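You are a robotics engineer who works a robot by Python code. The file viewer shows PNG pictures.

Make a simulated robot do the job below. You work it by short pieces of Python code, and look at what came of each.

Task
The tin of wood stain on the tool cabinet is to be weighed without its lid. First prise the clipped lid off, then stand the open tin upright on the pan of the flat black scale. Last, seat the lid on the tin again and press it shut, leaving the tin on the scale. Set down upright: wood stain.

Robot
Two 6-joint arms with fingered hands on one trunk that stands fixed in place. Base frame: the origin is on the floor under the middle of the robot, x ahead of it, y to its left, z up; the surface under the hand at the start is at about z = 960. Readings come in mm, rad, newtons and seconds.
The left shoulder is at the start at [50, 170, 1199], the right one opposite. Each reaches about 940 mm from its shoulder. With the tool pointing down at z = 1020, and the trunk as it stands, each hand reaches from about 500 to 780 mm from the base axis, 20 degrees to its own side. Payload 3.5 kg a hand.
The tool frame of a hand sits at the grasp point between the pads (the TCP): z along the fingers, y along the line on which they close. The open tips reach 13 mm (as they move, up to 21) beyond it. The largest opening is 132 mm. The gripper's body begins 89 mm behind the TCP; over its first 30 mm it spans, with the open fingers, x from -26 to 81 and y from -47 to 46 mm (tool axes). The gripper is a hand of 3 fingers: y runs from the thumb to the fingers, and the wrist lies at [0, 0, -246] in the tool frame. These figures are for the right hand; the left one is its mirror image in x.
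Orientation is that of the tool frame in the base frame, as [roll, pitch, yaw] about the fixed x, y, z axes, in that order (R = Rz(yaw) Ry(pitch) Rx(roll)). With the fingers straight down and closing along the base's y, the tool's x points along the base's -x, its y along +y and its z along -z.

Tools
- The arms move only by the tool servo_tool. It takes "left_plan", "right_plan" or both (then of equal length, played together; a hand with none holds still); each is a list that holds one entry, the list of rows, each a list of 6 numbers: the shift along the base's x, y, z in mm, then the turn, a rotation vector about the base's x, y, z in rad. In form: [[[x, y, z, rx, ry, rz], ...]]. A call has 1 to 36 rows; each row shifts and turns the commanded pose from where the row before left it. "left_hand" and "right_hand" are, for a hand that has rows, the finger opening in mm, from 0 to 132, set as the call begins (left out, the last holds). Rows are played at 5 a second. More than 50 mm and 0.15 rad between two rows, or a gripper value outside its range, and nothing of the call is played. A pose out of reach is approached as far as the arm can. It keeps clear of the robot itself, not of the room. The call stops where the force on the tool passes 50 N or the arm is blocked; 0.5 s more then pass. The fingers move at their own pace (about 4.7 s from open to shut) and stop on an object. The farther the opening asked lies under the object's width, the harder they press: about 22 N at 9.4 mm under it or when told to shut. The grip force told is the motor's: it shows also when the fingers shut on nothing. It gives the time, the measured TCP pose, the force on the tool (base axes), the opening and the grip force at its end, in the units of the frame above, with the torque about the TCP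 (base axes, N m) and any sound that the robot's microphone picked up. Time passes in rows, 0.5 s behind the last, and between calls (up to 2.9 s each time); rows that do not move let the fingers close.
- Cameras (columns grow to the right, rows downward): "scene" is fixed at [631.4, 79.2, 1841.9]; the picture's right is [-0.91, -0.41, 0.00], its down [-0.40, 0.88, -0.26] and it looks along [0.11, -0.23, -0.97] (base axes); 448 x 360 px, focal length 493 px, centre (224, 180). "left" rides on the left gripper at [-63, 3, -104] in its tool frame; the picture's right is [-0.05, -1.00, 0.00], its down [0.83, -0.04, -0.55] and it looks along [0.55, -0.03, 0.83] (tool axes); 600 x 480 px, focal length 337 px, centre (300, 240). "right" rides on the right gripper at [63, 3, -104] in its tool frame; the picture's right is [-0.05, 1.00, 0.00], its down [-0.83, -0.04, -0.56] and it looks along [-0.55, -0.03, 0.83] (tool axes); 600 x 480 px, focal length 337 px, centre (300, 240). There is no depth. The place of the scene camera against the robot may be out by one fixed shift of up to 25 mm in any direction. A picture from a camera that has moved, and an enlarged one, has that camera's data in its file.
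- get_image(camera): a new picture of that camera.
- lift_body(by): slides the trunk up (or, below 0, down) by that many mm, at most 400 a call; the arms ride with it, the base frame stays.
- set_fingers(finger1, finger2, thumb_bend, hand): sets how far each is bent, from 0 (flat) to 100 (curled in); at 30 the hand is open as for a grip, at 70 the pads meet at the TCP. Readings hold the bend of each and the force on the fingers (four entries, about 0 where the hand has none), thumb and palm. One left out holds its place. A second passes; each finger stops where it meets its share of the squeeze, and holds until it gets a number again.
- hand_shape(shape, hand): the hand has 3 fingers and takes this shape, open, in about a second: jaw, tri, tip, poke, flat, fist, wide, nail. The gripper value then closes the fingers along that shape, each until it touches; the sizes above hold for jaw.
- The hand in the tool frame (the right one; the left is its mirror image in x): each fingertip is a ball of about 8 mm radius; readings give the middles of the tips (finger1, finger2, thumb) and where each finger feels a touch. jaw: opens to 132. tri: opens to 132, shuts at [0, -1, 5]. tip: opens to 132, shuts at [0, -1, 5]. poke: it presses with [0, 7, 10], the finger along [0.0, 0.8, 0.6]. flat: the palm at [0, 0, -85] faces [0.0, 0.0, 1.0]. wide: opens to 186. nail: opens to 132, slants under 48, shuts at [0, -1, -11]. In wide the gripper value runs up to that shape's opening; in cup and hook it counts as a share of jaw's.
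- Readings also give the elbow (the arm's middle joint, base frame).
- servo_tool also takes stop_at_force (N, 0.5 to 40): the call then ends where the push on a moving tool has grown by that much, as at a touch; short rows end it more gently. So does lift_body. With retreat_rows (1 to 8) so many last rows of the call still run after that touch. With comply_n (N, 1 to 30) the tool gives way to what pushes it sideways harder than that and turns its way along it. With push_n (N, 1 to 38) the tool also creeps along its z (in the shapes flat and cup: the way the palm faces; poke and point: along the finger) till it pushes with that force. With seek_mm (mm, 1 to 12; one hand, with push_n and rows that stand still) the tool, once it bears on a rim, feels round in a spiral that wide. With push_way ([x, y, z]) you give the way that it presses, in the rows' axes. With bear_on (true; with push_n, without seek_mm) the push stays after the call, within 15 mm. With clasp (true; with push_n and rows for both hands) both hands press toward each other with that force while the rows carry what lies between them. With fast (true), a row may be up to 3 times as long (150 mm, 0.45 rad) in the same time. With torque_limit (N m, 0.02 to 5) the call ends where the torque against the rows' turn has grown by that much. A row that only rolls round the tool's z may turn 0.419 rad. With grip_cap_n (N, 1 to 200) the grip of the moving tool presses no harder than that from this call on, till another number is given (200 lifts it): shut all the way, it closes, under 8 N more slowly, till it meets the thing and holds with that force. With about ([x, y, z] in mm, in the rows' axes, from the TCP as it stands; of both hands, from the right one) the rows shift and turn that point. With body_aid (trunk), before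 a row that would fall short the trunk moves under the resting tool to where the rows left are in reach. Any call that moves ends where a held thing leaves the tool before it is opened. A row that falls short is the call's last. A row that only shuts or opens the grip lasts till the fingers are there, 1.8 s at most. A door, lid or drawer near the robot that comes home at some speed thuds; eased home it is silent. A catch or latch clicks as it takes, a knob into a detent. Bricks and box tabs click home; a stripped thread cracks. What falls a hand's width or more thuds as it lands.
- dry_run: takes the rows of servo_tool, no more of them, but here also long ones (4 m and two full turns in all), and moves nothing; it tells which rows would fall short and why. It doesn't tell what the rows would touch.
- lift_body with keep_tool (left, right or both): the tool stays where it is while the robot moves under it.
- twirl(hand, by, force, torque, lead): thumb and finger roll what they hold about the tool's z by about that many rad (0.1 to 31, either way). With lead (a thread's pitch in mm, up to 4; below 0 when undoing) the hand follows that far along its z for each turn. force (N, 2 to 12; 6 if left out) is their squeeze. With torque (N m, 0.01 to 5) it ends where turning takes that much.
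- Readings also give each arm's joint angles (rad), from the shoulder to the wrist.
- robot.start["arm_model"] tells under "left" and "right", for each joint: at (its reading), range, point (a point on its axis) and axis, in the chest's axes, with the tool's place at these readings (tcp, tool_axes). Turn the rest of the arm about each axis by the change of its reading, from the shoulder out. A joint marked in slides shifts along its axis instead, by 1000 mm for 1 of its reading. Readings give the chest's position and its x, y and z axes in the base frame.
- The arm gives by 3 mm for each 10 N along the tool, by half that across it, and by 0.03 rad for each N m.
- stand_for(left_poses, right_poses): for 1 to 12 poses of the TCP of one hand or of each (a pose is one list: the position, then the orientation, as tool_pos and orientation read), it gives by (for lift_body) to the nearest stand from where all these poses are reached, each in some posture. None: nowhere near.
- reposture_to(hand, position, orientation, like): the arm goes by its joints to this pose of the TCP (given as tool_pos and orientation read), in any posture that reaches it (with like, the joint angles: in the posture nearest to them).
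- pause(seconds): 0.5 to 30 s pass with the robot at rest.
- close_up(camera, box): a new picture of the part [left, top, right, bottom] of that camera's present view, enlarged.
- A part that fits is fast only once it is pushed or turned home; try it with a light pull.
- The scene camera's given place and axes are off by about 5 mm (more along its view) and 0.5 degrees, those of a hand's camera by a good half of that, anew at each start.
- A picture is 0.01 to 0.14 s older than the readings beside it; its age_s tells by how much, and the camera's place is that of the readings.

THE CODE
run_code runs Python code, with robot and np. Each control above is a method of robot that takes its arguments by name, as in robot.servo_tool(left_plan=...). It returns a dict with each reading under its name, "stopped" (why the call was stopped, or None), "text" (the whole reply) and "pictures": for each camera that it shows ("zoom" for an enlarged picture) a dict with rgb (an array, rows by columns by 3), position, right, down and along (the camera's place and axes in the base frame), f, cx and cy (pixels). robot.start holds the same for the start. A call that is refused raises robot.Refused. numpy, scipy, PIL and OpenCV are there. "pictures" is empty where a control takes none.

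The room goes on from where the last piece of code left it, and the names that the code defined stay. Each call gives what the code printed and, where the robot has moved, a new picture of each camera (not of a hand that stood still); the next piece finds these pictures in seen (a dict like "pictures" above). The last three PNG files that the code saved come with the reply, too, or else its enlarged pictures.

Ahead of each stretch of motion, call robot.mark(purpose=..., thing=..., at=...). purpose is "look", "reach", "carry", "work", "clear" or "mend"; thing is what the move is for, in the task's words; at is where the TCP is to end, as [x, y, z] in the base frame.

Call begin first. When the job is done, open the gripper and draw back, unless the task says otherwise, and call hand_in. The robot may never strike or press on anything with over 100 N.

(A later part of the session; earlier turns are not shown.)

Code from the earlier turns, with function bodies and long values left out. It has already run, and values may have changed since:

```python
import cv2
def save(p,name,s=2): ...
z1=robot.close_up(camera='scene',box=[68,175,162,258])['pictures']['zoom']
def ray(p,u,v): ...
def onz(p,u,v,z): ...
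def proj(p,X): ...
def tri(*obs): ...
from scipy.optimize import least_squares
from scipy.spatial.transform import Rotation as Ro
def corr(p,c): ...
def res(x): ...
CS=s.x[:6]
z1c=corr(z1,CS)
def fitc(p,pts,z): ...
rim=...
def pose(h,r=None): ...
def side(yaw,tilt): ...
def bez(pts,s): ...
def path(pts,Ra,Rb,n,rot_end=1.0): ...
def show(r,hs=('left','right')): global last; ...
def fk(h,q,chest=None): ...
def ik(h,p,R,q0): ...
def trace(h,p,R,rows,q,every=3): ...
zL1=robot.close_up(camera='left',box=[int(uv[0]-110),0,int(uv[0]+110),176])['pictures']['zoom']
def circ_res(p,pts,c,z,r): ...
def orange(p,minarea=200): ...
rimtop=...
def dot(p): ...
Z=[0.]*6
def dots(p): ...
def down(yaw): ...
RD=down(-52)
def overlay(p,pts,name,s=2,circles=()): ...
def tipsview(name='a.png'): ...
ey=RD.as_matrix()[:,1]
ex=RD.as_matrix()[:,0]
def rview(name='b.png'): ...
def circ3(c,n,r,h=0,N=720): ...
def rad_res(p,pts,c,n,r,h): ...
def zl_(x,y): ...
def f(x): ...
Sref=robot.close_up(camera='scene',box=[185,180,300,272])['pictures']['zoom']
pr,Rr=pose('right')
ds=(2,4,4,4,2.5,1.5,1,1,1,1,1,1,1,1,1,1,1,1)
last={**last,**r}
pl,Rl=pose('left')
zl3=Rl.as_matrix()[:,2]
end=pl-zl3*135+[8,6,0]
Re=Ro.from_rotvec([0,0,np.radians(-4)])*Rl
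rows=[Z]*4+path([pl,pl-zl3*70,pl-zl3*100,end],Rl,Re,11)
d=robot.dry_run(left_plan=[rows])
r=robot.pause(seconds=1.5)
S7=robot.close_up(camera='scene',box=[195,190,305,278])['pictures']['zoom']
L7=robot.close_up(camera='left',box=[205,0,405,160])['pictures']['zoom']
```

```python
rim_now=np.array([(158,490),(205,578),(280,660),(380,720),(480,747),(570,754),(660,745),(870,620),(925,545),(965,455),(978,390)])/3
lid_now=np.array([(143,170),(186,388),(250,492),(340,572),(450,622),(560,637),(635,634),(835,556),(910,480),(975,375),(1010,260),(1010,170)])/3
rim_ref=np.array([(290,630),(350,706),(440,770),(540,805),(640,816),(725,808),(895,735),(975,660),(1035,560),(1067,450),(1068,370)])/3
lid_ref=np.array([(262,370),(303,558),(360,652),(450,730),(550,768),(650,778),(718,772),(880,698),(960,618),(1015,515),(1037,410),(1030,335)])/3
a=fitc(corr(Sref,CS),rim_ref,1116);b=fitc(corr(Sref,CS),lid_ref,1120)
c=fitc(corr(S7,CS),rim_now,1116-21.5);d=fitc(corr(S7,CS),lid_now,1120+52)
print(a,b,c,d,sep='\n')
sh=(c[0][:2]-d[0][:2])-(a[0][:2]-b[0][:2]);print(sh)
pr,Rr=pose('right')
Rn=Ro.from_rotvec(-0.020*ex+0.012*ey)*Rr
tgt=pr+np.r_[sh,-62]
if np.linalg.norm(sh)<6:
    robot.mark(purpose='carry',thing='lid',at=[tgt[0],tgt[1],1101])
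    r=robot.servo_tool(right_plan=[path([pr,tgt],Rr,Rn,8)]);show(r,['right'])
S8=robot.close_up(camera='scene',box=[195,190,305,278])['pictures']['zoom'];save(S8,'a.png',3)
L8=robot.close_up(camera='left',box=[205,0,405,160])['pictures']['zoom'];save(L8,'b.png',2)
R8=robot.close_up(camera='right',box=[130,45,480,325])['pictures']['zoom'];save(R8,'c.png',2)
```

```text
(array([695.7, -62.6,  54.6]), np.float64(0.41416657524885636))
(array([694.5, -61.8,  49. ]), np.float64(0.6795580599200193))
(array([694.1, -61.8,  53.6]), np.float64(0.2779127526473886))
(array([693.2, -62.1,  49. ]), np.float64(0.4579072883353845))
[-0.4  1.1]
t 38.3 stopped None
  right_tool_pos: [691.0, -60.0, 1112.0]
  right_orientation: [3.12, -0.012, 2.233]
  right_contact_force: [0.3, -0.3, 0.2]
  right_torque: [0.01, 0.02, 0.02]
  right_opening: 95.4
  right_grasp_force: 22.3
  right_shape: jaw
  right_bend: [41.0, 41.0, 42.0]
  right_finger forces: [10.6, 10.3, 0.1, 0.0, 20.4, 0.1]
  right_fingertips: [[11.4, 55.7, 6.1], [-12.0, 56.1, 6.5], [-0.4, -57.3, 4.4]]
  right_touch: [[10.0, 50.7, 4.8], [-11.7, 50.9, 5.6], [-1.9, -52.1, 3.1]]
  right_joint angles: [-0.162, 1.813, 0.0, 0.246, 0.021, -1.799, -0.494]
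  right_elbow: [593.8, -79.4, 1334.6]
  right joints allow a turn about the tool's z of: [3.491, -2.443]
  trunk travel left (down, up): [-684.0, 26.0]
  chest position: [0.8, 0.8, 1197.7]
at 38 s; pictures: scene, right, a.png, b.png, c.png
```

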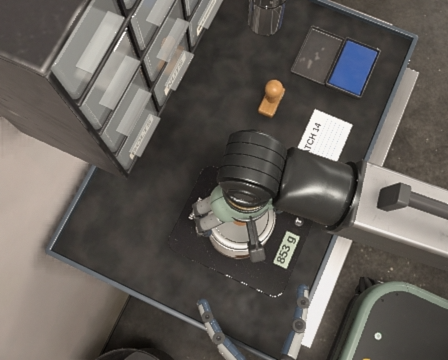

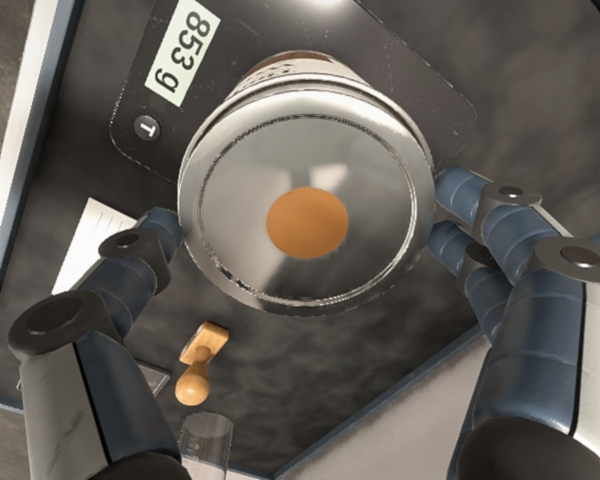

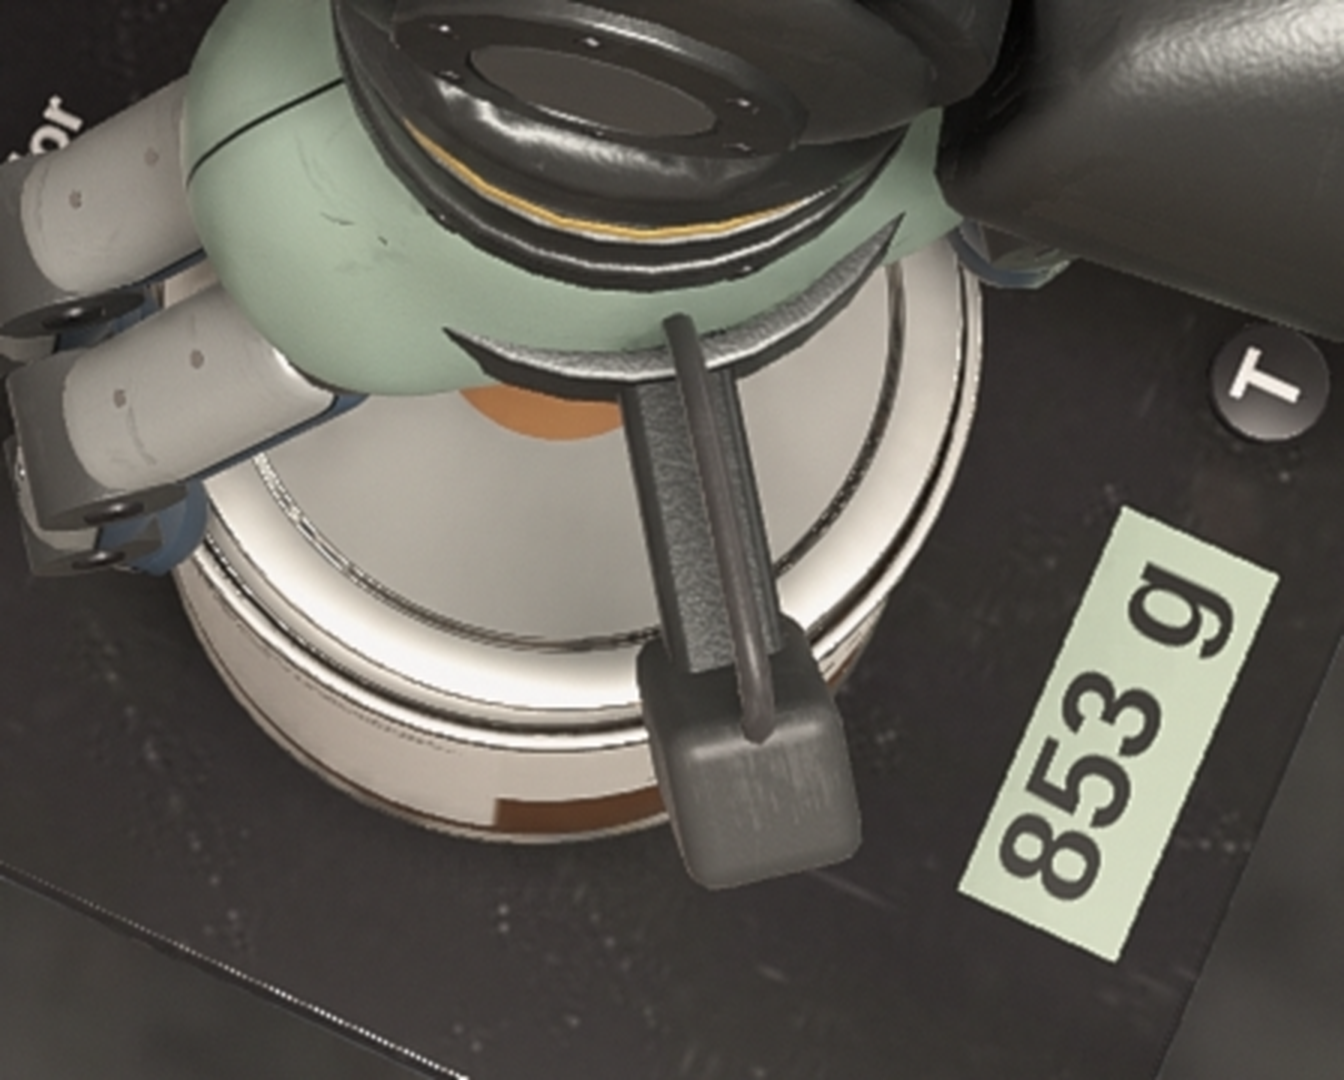

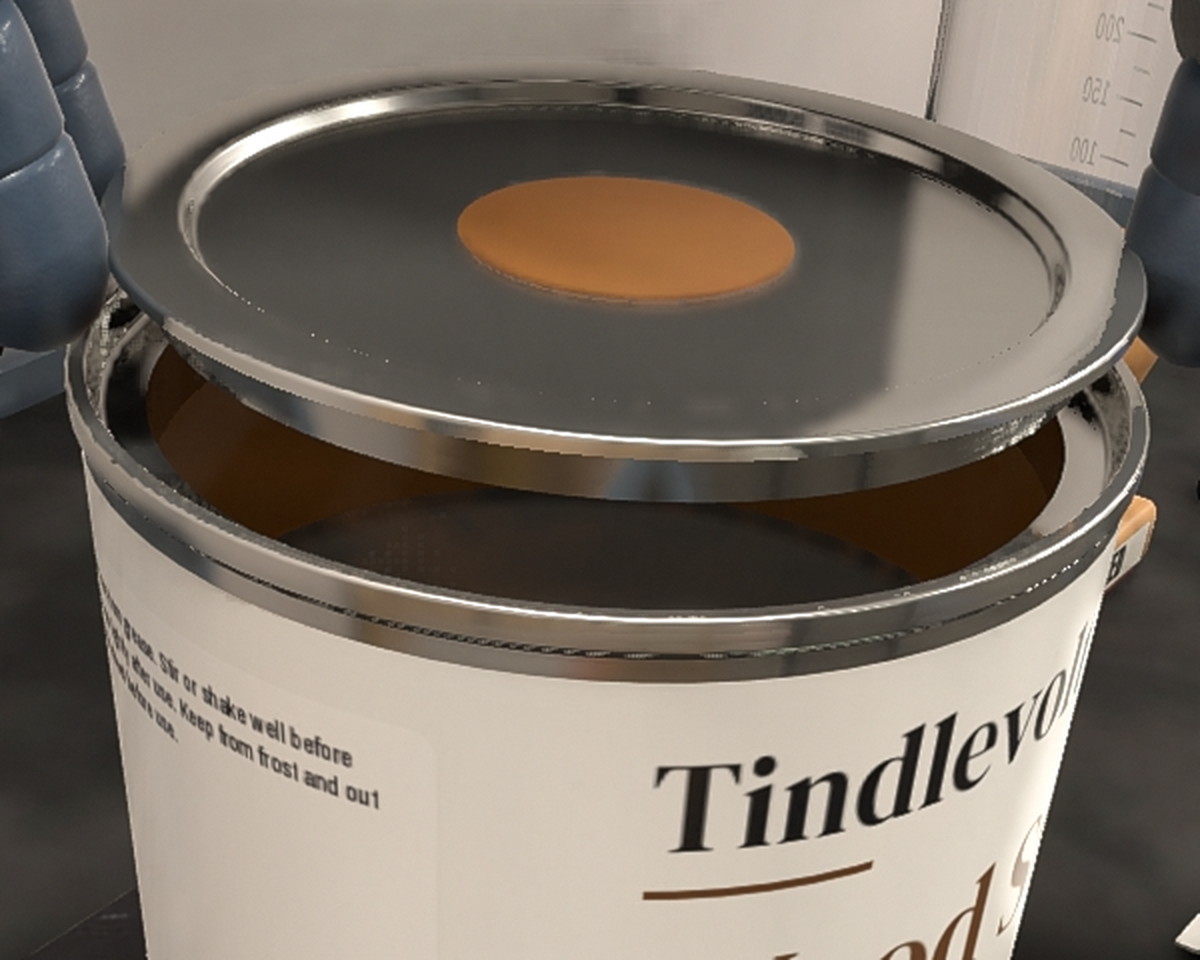

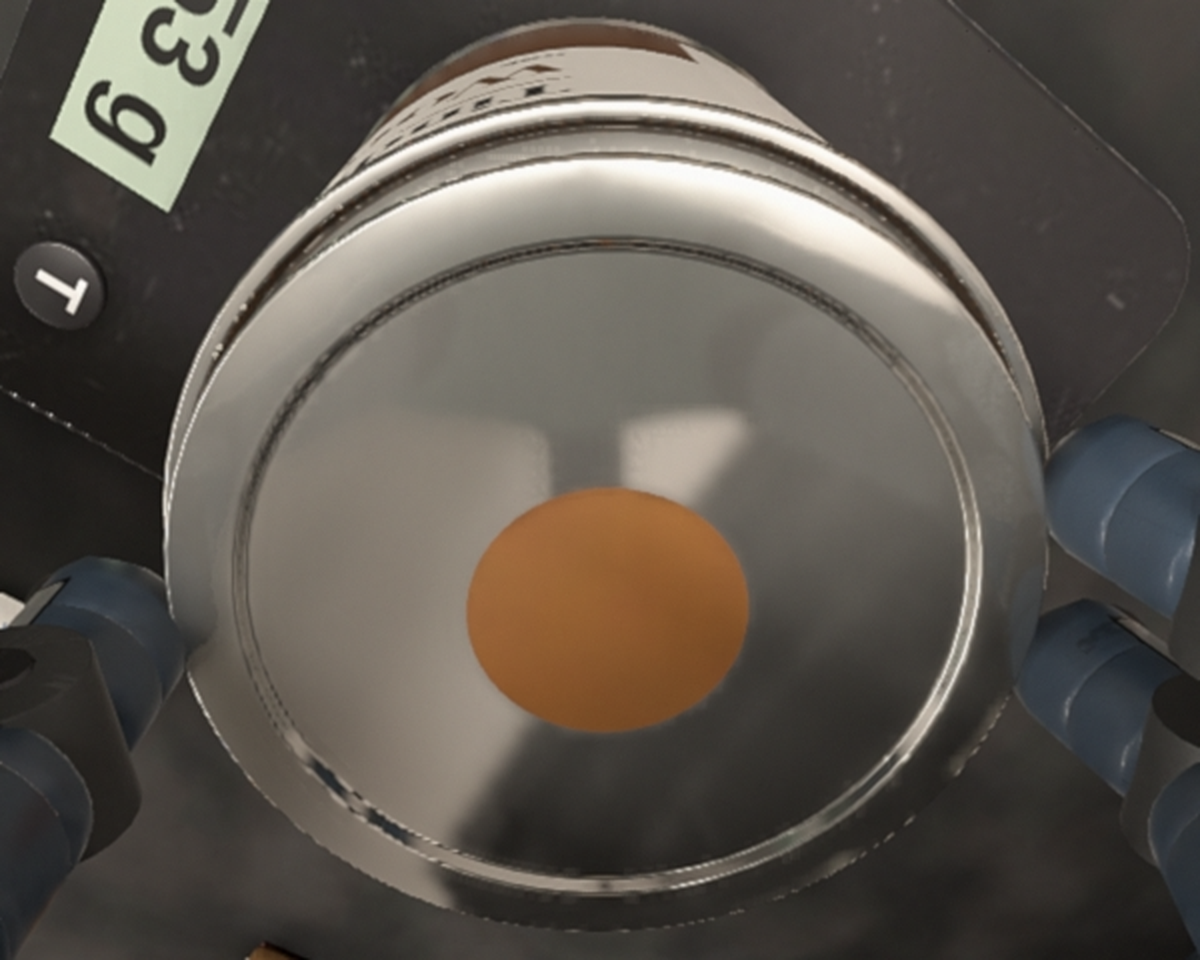

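```python
lidS=np.array([(163,300),(205,485),(260,578),(350,656),(450,699),(555,711),(635,704),(805,628),(885,545),(943,435),(965,330),(958,265)])/3
rimS=np.vstack([rim_now,np.array([(982,330),(979,290)])/3])
lidL=np.array([(108,250),(125,190),(930,118),(1030,160),(1110,215),(1145,285),(690,72),(800,87)])/2
lidLh=np.array([(170,327),(280,378),(420,417),(560,438),(700,445),(850,438),(980,412),(1070,375)])/2
rimL=np.array([(65,380),(85,315),(150,256),(270,206),(400,181),(540,173),(700,182),(860,212),(1000,268),(1100,335),(1149,430)])/2
rimLh=np.array([(150,500),(270,558),(420,598),(560,617),(700,621),(850,612),(980,585),(1075,542)])/2
lidR=np.array([(166,560),(190,425),(260,305),(370,215),(490,168),(620,154),(760,177),(880,236),(975,325),(1030,430),(1048,550),(1010,705),(915,820),(770,905),(600,932),(440,906),(300,828),(205,708)])/2
rimR=np.array([(165,485),(190,365),(250,265),(330,190),(420,136),(520,104),(625,95),(740,111),(835,151),(930,222),(1000,310),(1042,420)])/2
S8c=corr(S8,CS)
def f(x):
    dl=x[:3];tl=x[3:5];rr,rl=x[5:7];res=[]
    for i,(p,rp,lp,w) in enumerate(((S8c,rimS,lidS,1),(L8,rimL,lidL,.6),(R8,rimR,lidR,1))):
        o=x[7+5*i:12+5*i];c=np.array([694,-61.8,1094.5])+o[:3]
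        n=np.r_[o[3:5],1];n/=np.linalg.norm(n);m=np.r_[o[3:5]+tl,1];m/=np.linalg.norm(m)
        res+=list(w*np.array(rad_res(p,rp,c,n,rr,0)+rad_res(p,lp,c+dl,m,rl,0))/0.25)
        if i==1: res+=list(w*np.array(rad_res(p,rimLh,c,n,rr-0.3,x[22])+rad_res(p,lidLh,c+dl,m,rl-0.3,x[22]))/0.25)
        res+=list(o[:3]/3)+list(o[3:]/0.008)
    return res
s=least_squares(f,np.r_[0,0,15,0,0,53.5,49,np.zeros(16)],x_scale='jac')
print(np.round(s.x,3).tolist(),np.abs(s.fun).max())
print('lid offset ex,ey',round(s.x[:3]@ex,2),round(s.x[:3]@ey,2),'tilt',round(s.x[3:5]@ex[:2],4),round(s.x[3:5]@ey[:2],4))
fit=s.x
```

```text
[-1.066, 0.532, 12.726, 0.006, -0.004, 53.518, 49.025, 0.056, 0.191, 2.084, 0.005, 0.004, 1.667, -0.021, 0.729, -0.002, 0.005, 4.41, -1.672, -4.167, -0.022, -0.003, 0.306] 2.805310691232399
lid offset ex,ey 1.08 -0.51 tilt -0.0067 0.0025
at 38 s; pictures: none, as the robot has not moved
```

```python
rows=[list(np.r_[0.65,-0.15,-1.5,-0.0025*ey]),list(np.r_[0.65,-0.15,-2,-0.0025*ey])]+[[0,0,-1.,0,0,0]]*11
r=robot.servo_tool(right_plan=[rows],stop_at_force=5);show(r,['right'])
def views():
    global S9,L9,R9
    S9=robot.close_up(camera='scene',box=[195,190,305,278])['pictures']['zoom'];save(S9,'a.png',2)
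    L9=robot.close_up(camera='left',box=[205,0,405,160])['pictures']['zoom'];save(L9,'b.png',2)
    R9=robot.close_up(camera='right',box=[130,45,480,325])['pictures']['zoom'];save(R9,'c.png',1.5)
views()
```

```text
t 40.9 stopped stopped in row 11 (right hand): the force on the tool changed by as much as was asked; the commanded pose now lies on the row's line, as far along as the tool got
  right_tool_pos: [693.1, -60.0, 1103.5]
  right_orientation: [3.126, -0.004, 2.234]
  right_contact_force: [-1.6, -1.3, 1.5]
  right_torque: [-0.05, 0.04, 0.0]
  right_opening: 95.3
  right_grasp_force: 22.5
  right_shape: jaw
  right_bend: [41.0, 41.0, 42.0]
  right_finger forces: [10.4, 10.2, 0.0, 0.0, 21.6, 0.1]
  right_fingertips: [[11.7, 55.4, 5.8], [-12.0, 56.1, 6.5], [-0.4, -57.3, 4.4]]
  right_touch: [[9.8, 49.8, 4.8], [-11.4, 50.4, 5.8], [-1.2, -52.3, 4.2]]
  right_joint angles: [-0.164, 1.801, 0.0, 0.246, 0.01, -1.789, -0.494]
  right_elbow: [591.4, -78.8, 1326.7]
  right joints allow a turn about the tool's z of: [3.491, -2.443]
  trunk travel left (down, up): [-684.0, 26.0]
  chest position: [0.6, 0.7, 1197.6]
  stopped in row 11 (right hand): the force on the tool changed by as much as was asked; the commanded pose now lies on the row's line, as far along as the tool got
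at 41 s; pictures: scene, right, a.png, b.png, c.png
```

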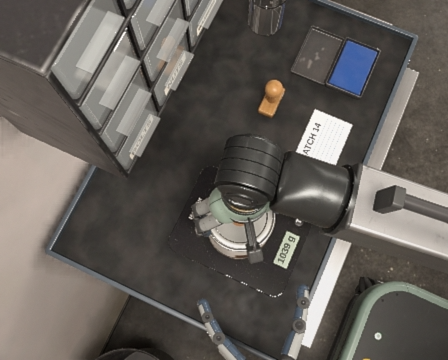

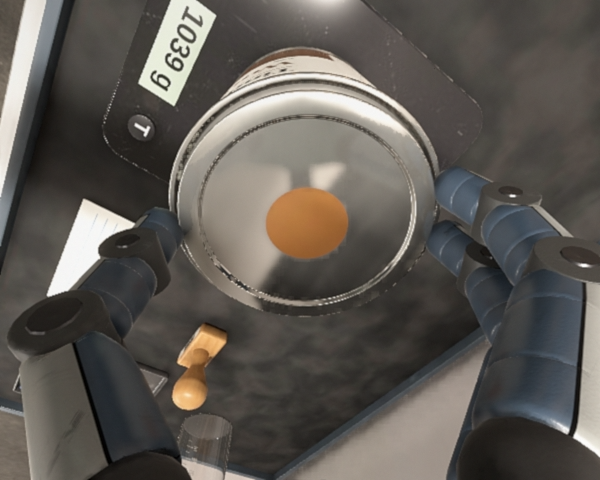

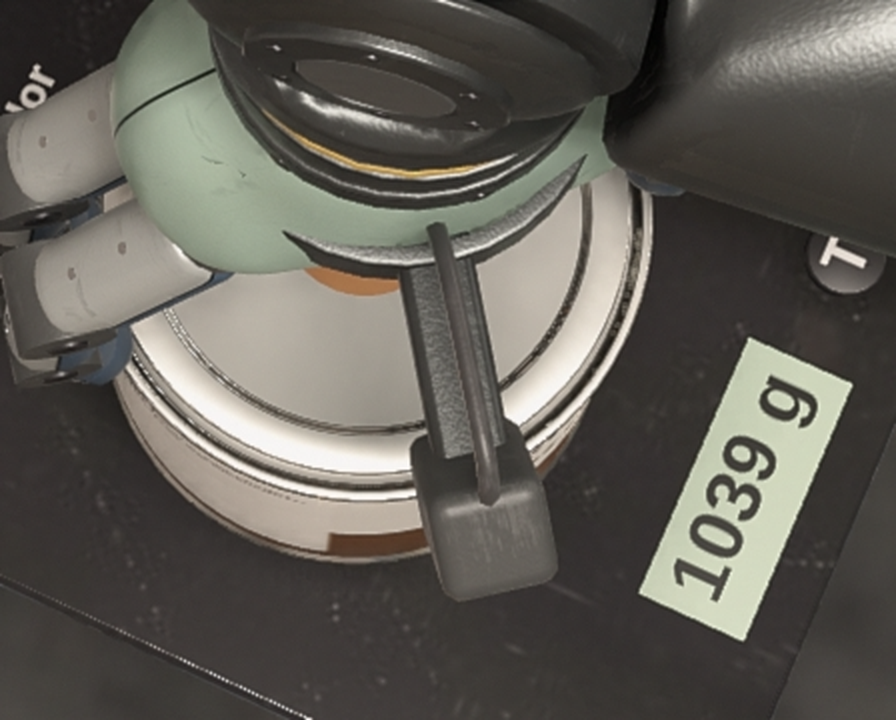

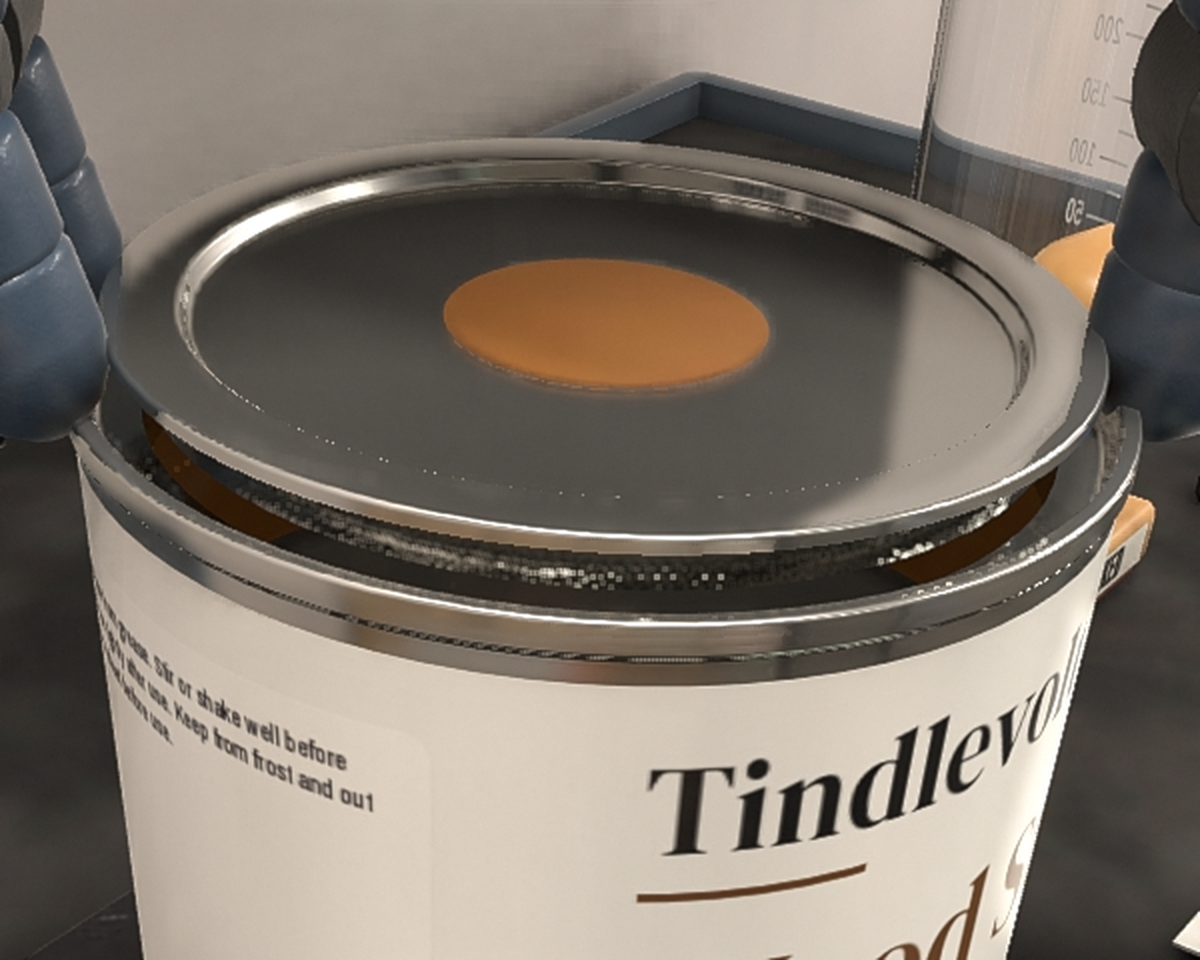

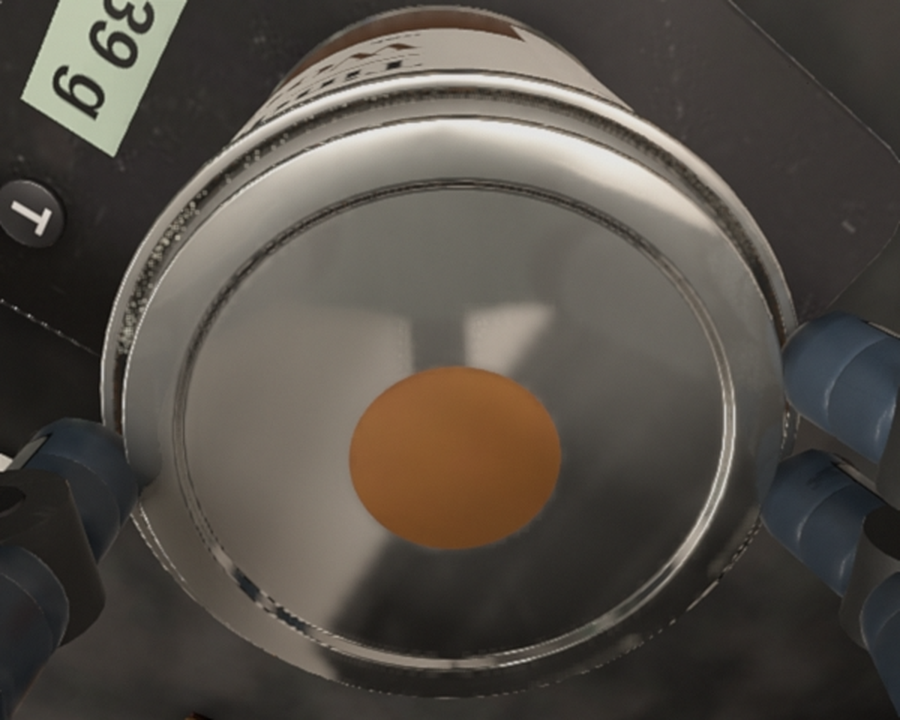

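```python
robot.mark(purpose='work',thing='lid',at=[693,-60,1101])
r=robot.servo_tool(right_plan=[[Z]*4],push_n=25);show(r,['right'])
views()
```

```text
t 42.0 stopped None
  right_tool_pos: [693.0, -60.9, 1102.3]
  right_orientation: [3.118, 0.002, 2.231]
  right_contact_force: [0.0, -1.2, 20.6]
  right_mean force: [-0.27, -1.08, 12.78]
  right_torque: [-0.04, -0.01, -0.05]
  right_opening: 94.2
  right_grasp_force: 22.0
  right_shape: jaw
  right_bend: [41.0, 41.0, 42.0]
  right_finger forces: [10.7, 11.3, 0.1, 0.0, 22.2, 0.0]
  right_fingertips: [[12.5, 54.7, 5.2], [-12.0, 56.1, 6.5], [0.1, -58.2, 3.6]]
  right_touch: [[10.0, 50.0, 5.9], [-11.0, 50.9, 7.2], [-0.6, -52.7, 4.8]]
  right_joint angles: [-0.164, 1.796, 0.0, 0.244, 0.01, -1.777, -0.492]
  right_elbow: [594.8, -78.1, 1326.3]
  right joints allow a turn about the tool's z of: [3.491, -2.443]
  trunk travel left (down, up): [-684.0, 26.0]
  chest position: [-1.1, 1.0, 1197.5]
at 42 s; pictures: scene, a.png, b.png, c.png
```

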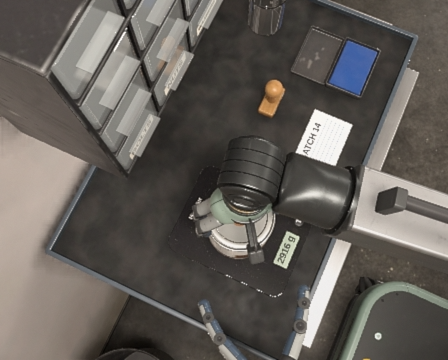

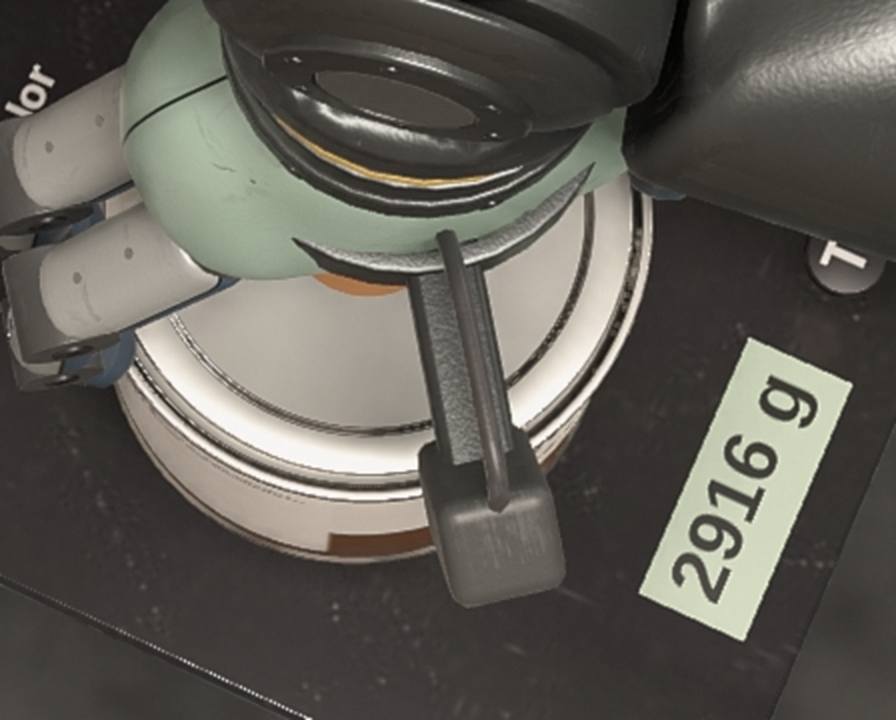

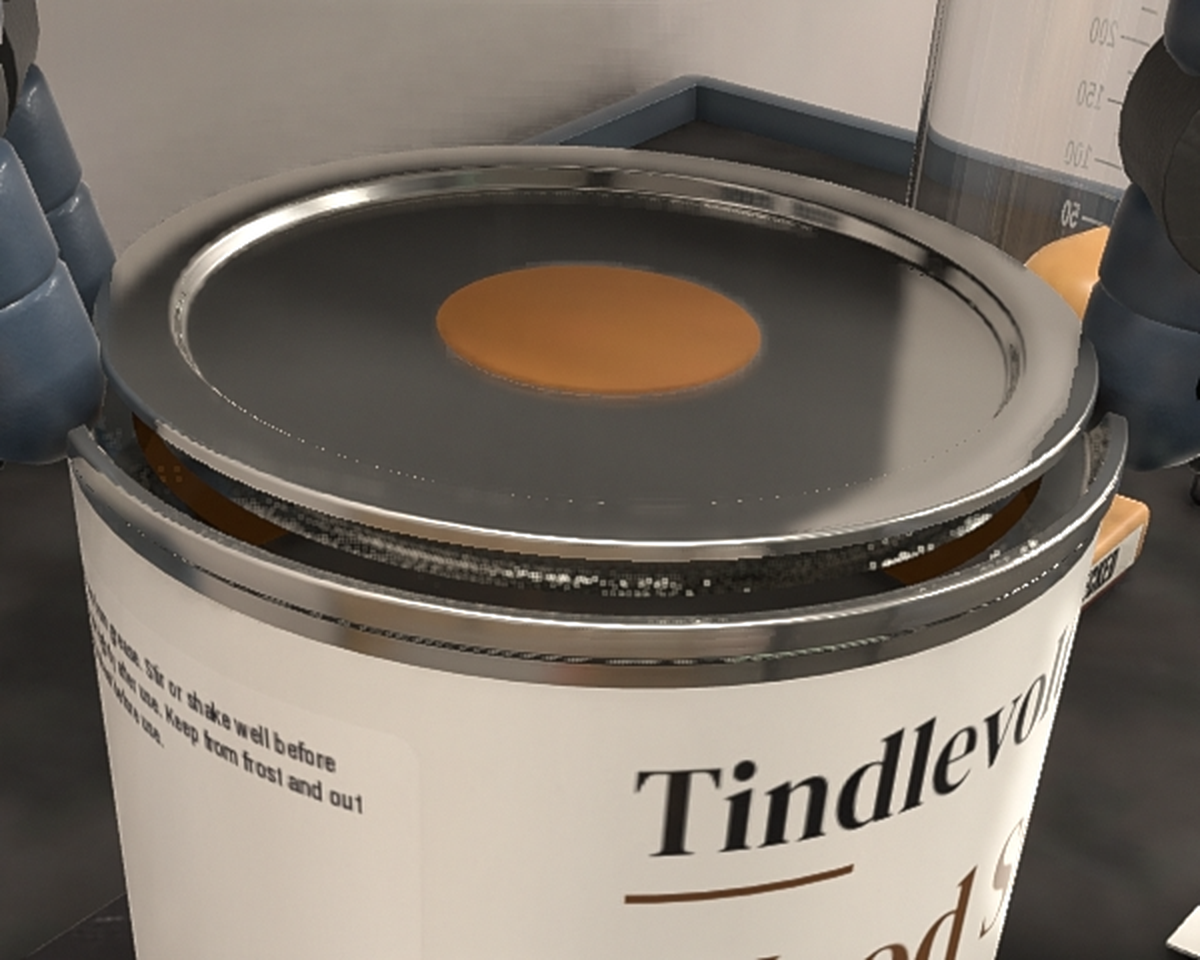

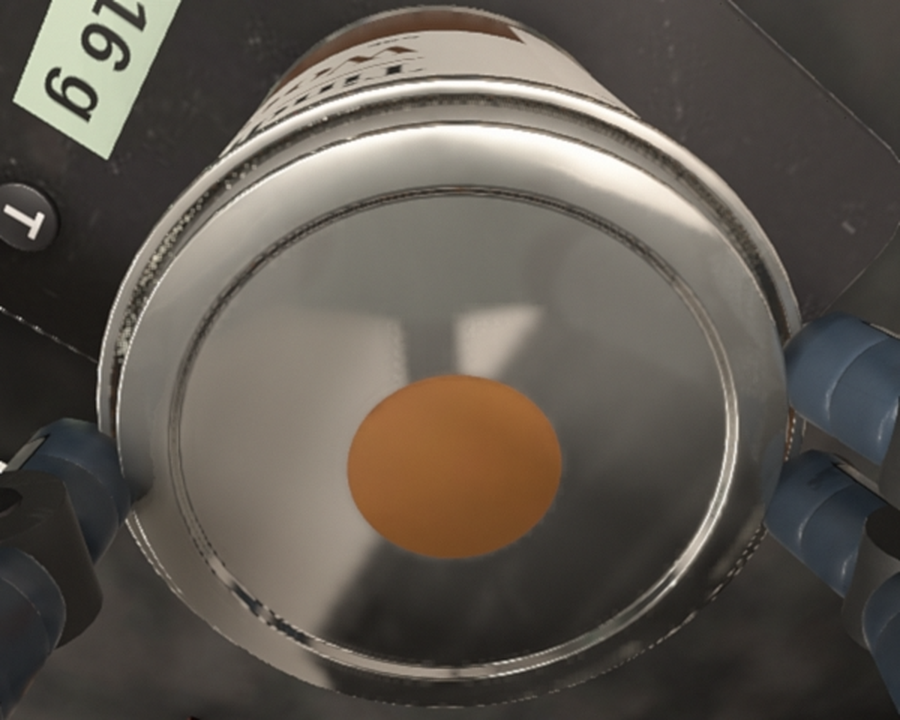

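```python
r=robot.servo_tool(right_plan=[[[0,0,3,0,0,0],[0,0,3,0,0,0]]]);show(r,['right'])
robot.mark(purpose='reach',thing='lid',at=[694,-60,1114])
pr,Rr=pose('right')
Rp=Ro.from_rotvec(-0.012*ex)*RD
r=robot.servo_tool(right_plan=[[Z,Z]+path([pr,pr+[0.5,0.5,21]],Rr,Rp,4)],right_hand=108);show(r,['right'])
r=robot.servo_tool(right_plan=[[Z]],right_hand=56);show(r,['right'])
views()
```

```text
t 42.6 stopped None
  right_tool_pos: [693.2, -60.7, 1102.6]
  right_orientation: [3.12, 0.0, 2.231]
  right_contact_force: [-1.8, -1.8, 11.6]
  right_torque: [0.01, 0.01, -0.03]
  right_opening: 93.5
  right_grasp_force: 22.4
  right_shape: jaw
  right_bend: [42.0, 41.0, 42.0]
  right_finger forces: [10.1, 10.2, 0.1, 0.1, 21.5, 0.0]
  right_fingertips: [[12.5, 54.7, 5.2], [-12.4, 56.7, 5.3], [0.1, -58.2, 3.6]]
  right_touch: [[10.0, 50.0, 5.7], [-11.0, 51.6, 7.2], [-1.3, -52.4, 4.1]]
  right_joint angles: [-0.166, 1.798, 0.0, 0.246, 0.012, -1.778, -0.492]
  right_elbow: [591.9, -78.5, 1323.0]
  right joints allow a turn about the tool's z of: [3.491, -2.443]
  trunk travel left (down, up): [-684.0, 26.0]
  chest position: [-0.7, 0.9, 1197.1]
t 46.1 stopped None
  right_tool_pos: [693.6, -59.4, 1117.5]
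  right_orientation: [3.128, -0.003, 2.232]
  right_contact_force: [-1.4, -0.2, 0.9]
  right_torque: [-0.01, 0.01, 0.0]
  right_opening: 108.7
  right_grasp_force: 0.1
  right_shape: jaw
  right_bend: [37.0, 37.0, 37.0]
  right_finger forces: [0.1, 0.0, 0.0, 0.1, 0.1, 0.0]
  right_fingertips: [[11.9, 62.1, 4.9], [-12.3, 62.4, 4.3], [0.0, -62.8, 3.9]]
  right_joint angles: [-0.166, 1.822, 0.0, 0.251, 0.009, -1.81, -0.492]
  right_elbow: [599.4, -80.3, 1341.8]
  right joints allow a turn about the tool's z of: [3.491, -2.443]
  trunk travel left (down, up): [-684.0, 26.0]
  chest position: [-0.2, -0.2, 1198.6]
t 48.0 stopped None
  right_tool_pos: [693.7, -59.1, 1117.6]
  right_orientation: [3.128, -0.003, 2.232]
  right_contact_force: [0.1, -0.2, -1.2]
  right_mean force: [0.1, 0.19, -0.19]
  right_torque: [-0.03, 0.01, 0.0]
  right_opening: 55.4
  right_grasp_force: 0.1
  right_shape: jaw
  right_bend: [53.0, 53.0, 53.0]
  right_finger forces: [0.0, 0.0, 0.1, 0.0, 0.0, 0.0]
  right_fingertips: [[10.8, 36.2, 4.9], [-12.7, 35.0, 4.3], [-0.4, -37.1, 3.4]]
  right_joint angles: [-0.166, 1.822, 0.0, 0.251, 0.009, -1.812, -0.492]
  right_elbow: [597.4, -79.3, 1340.3]
  right joints allow a turn about the tool's z of: [3.491, -2.443]
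  trunk travel left (down, up): [-684.0, 26.0]
  chest position: [-0.2, -0.2, 1198.6]
at 48 s; pictures: scene, right, a.png, b.png, c.png
```

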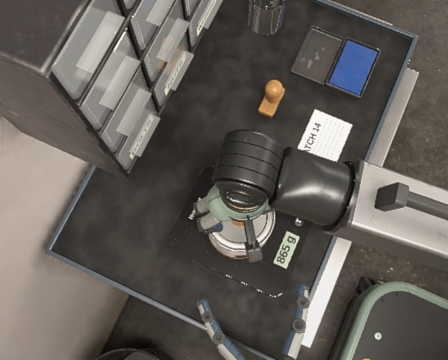

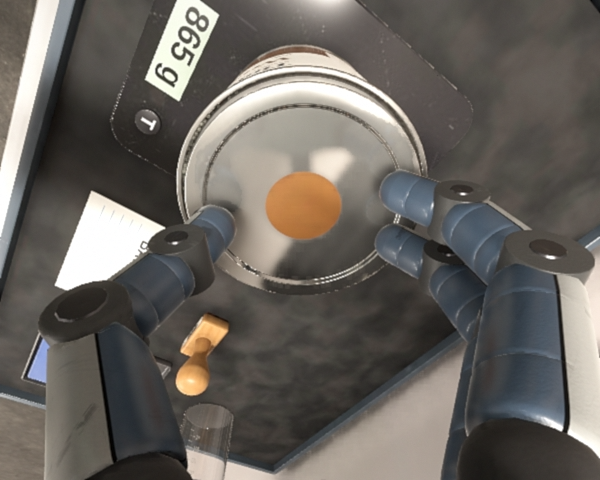

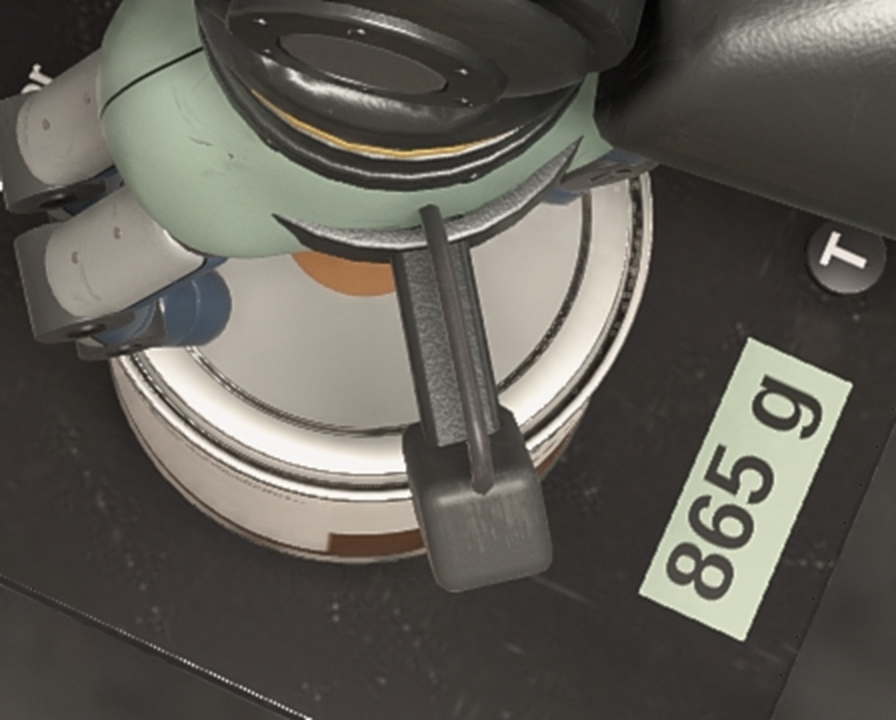

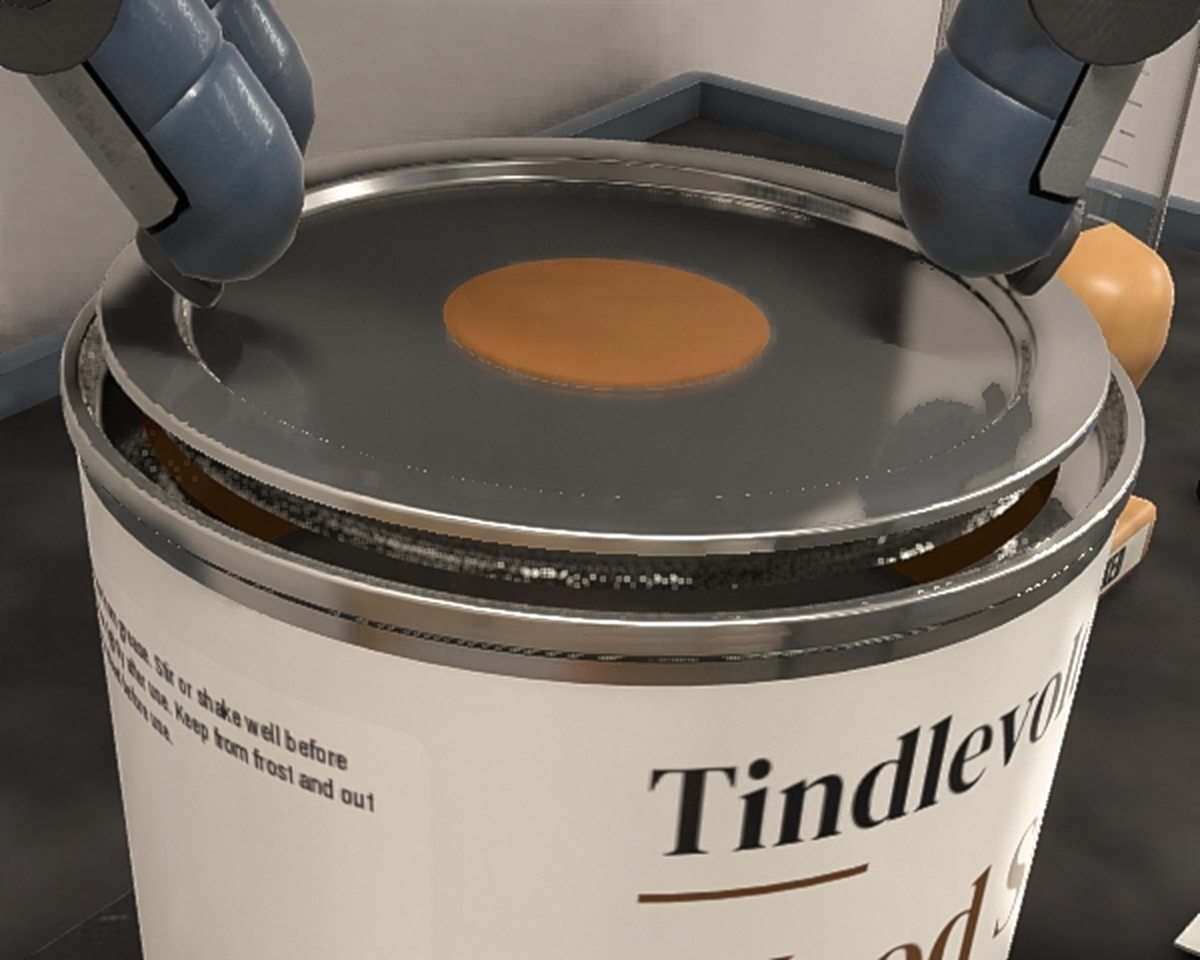

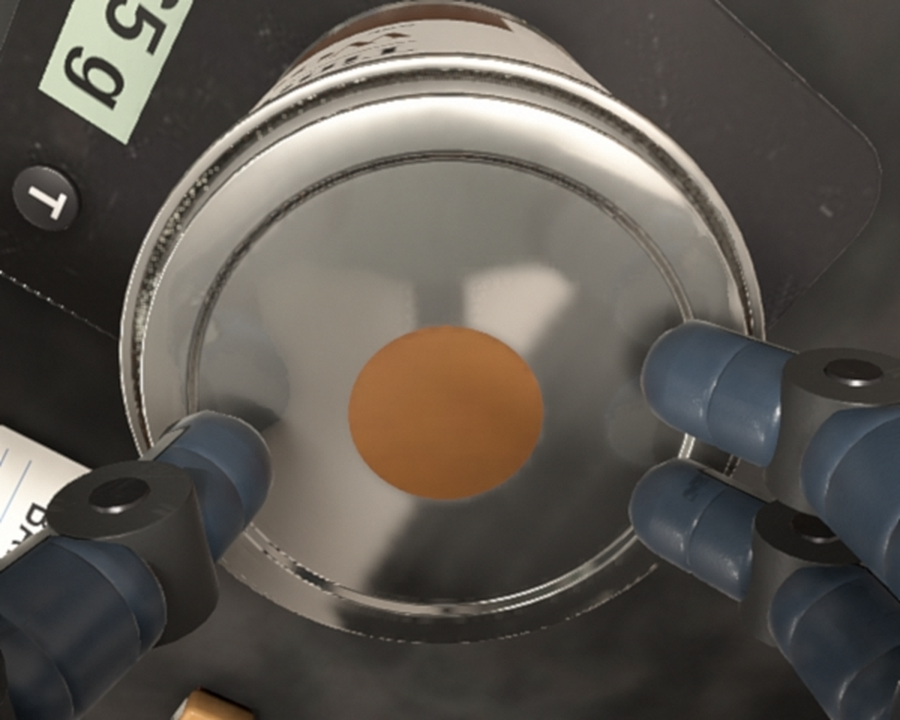

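```python
def relfit(cams,c0):
    # cams: (picture, rim points, dot points, weight); returns dot centre relative to rim centre
    def f(x):
        res=[]
        for i,(p,rp,dp,w) in enumerate(cams):
            o=x[4+5*i:9+5*i];c=np.array(c0)+o[:3];n=np.r_[o[3:5],1];n/=np.linalg.norm(n)
            res+=list(w*np.array(rad_res(p,rp,c,n,53.4,0)+rad_res(p,dp,c+x[:3],n,x[3],0))/0.25)+list(o[:3]/4)+list(o[3:]/0.012)
        return res
    s=least_squares(f,np.r_[0,0,3,15.7,np.zeros(5*len(cams))],x_scale='jac');return np.round(s.x[:4],2).tolist(),round(np.abs(s.fun).max(),1)
def dotin(p,box,thr=55):
    a=np.asarray(p['rgb']).astype(float);m=((a[...,0]-a[...,2]>thr)).astype(np.uint8);mm=np.zeros_like(m);mm[box[1]:box[3],box[0]:box[2]]=1
    cs,_=cv2.findContours(m*mm,cv2.RETR_EXTERNAL,cv2.CHAIN_APPROX_NONE);c=max(cs,key=cv2.contourArea)[:,0,:]+0.5
    d=c-c.mean(0);c=c+0.5*d/np.linalg.norm(d,axis=1)[:,None]
    return c[::max(1,len(c)//16)]
print('start',relfit([(z1c,rim,dotin(z1,(120,90,270,230)),1),(zL1,rimtop,dotin(zL1,(200,150,390,250)),.6)],[887,15.5,1080]))
rimS9=np.array([(140,391),(190,444),(255,482),(320,499),(380,503),(410,501),(560,432),(600,385),(635,320),(652,250),(653,200)])/2
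rimL9=np.array([(60,380),(72,330),(95,298),(1115,350),(1144,430),(1120,500),(1060,548),(980,584),(850,613),(700,624),(560,620),(420,601),(270,560),(150,503)])/2
rimR9=np.array([(120,360),(140,250),(200,160),(280,97),(370,62),(460,53),(560,69),(650,115),(720,188),(758,280)])/1.5
print('now',relfit([(corr(S9,CS),rimS9,np.array([(295,256),(310,276),(335,291),(365,296),(390,292)])/2,1),(L9,rimL9,dotin(L9,(210,120,400,205)),.6),(R9,rimR9,dotin(R9,(220,200,380,350)),1)],[694,-61,1095]))
```

```text
start ([0.82, -0.21, 1.6, 16.07], np.float64(2.7))
now ([0.25, -0.27, 3.8, 16.07], np.float64(1.2))
at 48 s; pictures: none, as the robot has not moved
```

```python
robot.mark(purpose='work',thing='lid',at=[693.7,-60,1108])
r=robot.servo_tool(right_plan=[[[0,0,-2,0,0,0]]+[Z]*9],push_n=36);show(r,['right'])
views()
```

```text
t 50.3 stopped None
  right_tool_pos: [693.8, -60.0, 1113.3]
  right_orientation: [3.129, 0.002, 2.23]
  right_contact_force: [3.1, -1.3, 37.0]
  right_mean force: [2.04, -1.15, 29.67]
  right_torque: [-0.2, 0.29, 0.01]
  right_opening: 54.5
  right_grasp_force: 0.0
  right_shape: jaw
  right_bend: [53.0, 53.0, 54.0]
  right_finger forces: [9.5, 5.0, 0.0, 0.0, 22.4, 0.0]
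  right_fingertips: [[12.2, 36.4, 5.5], [-12.4, 36.2, 5.3], [-0.2, -35.8, 3.8]]
  right_touch: [[12.3, 36.8, 15.2], [-11.2, 37.2, 15.0], [-0.6, -40.7, 14.2]]
  right_joint angles: [-0.166, 1.812, 0.0, 0.251, 0.005, -1.803, -0.492]
  right_elbow: [598.0, -76.8, 1335.4]
  right joints allow a turn about the tool's z of: [3.491, -2.443]
  trunk travel left (down, up): [-684.0, 26.0]
  chest position: [-1.3, 0.1, 1197.5]
  heard: snap
at 50 s; pictures: scene, right, a.png, b.png, c.png
```

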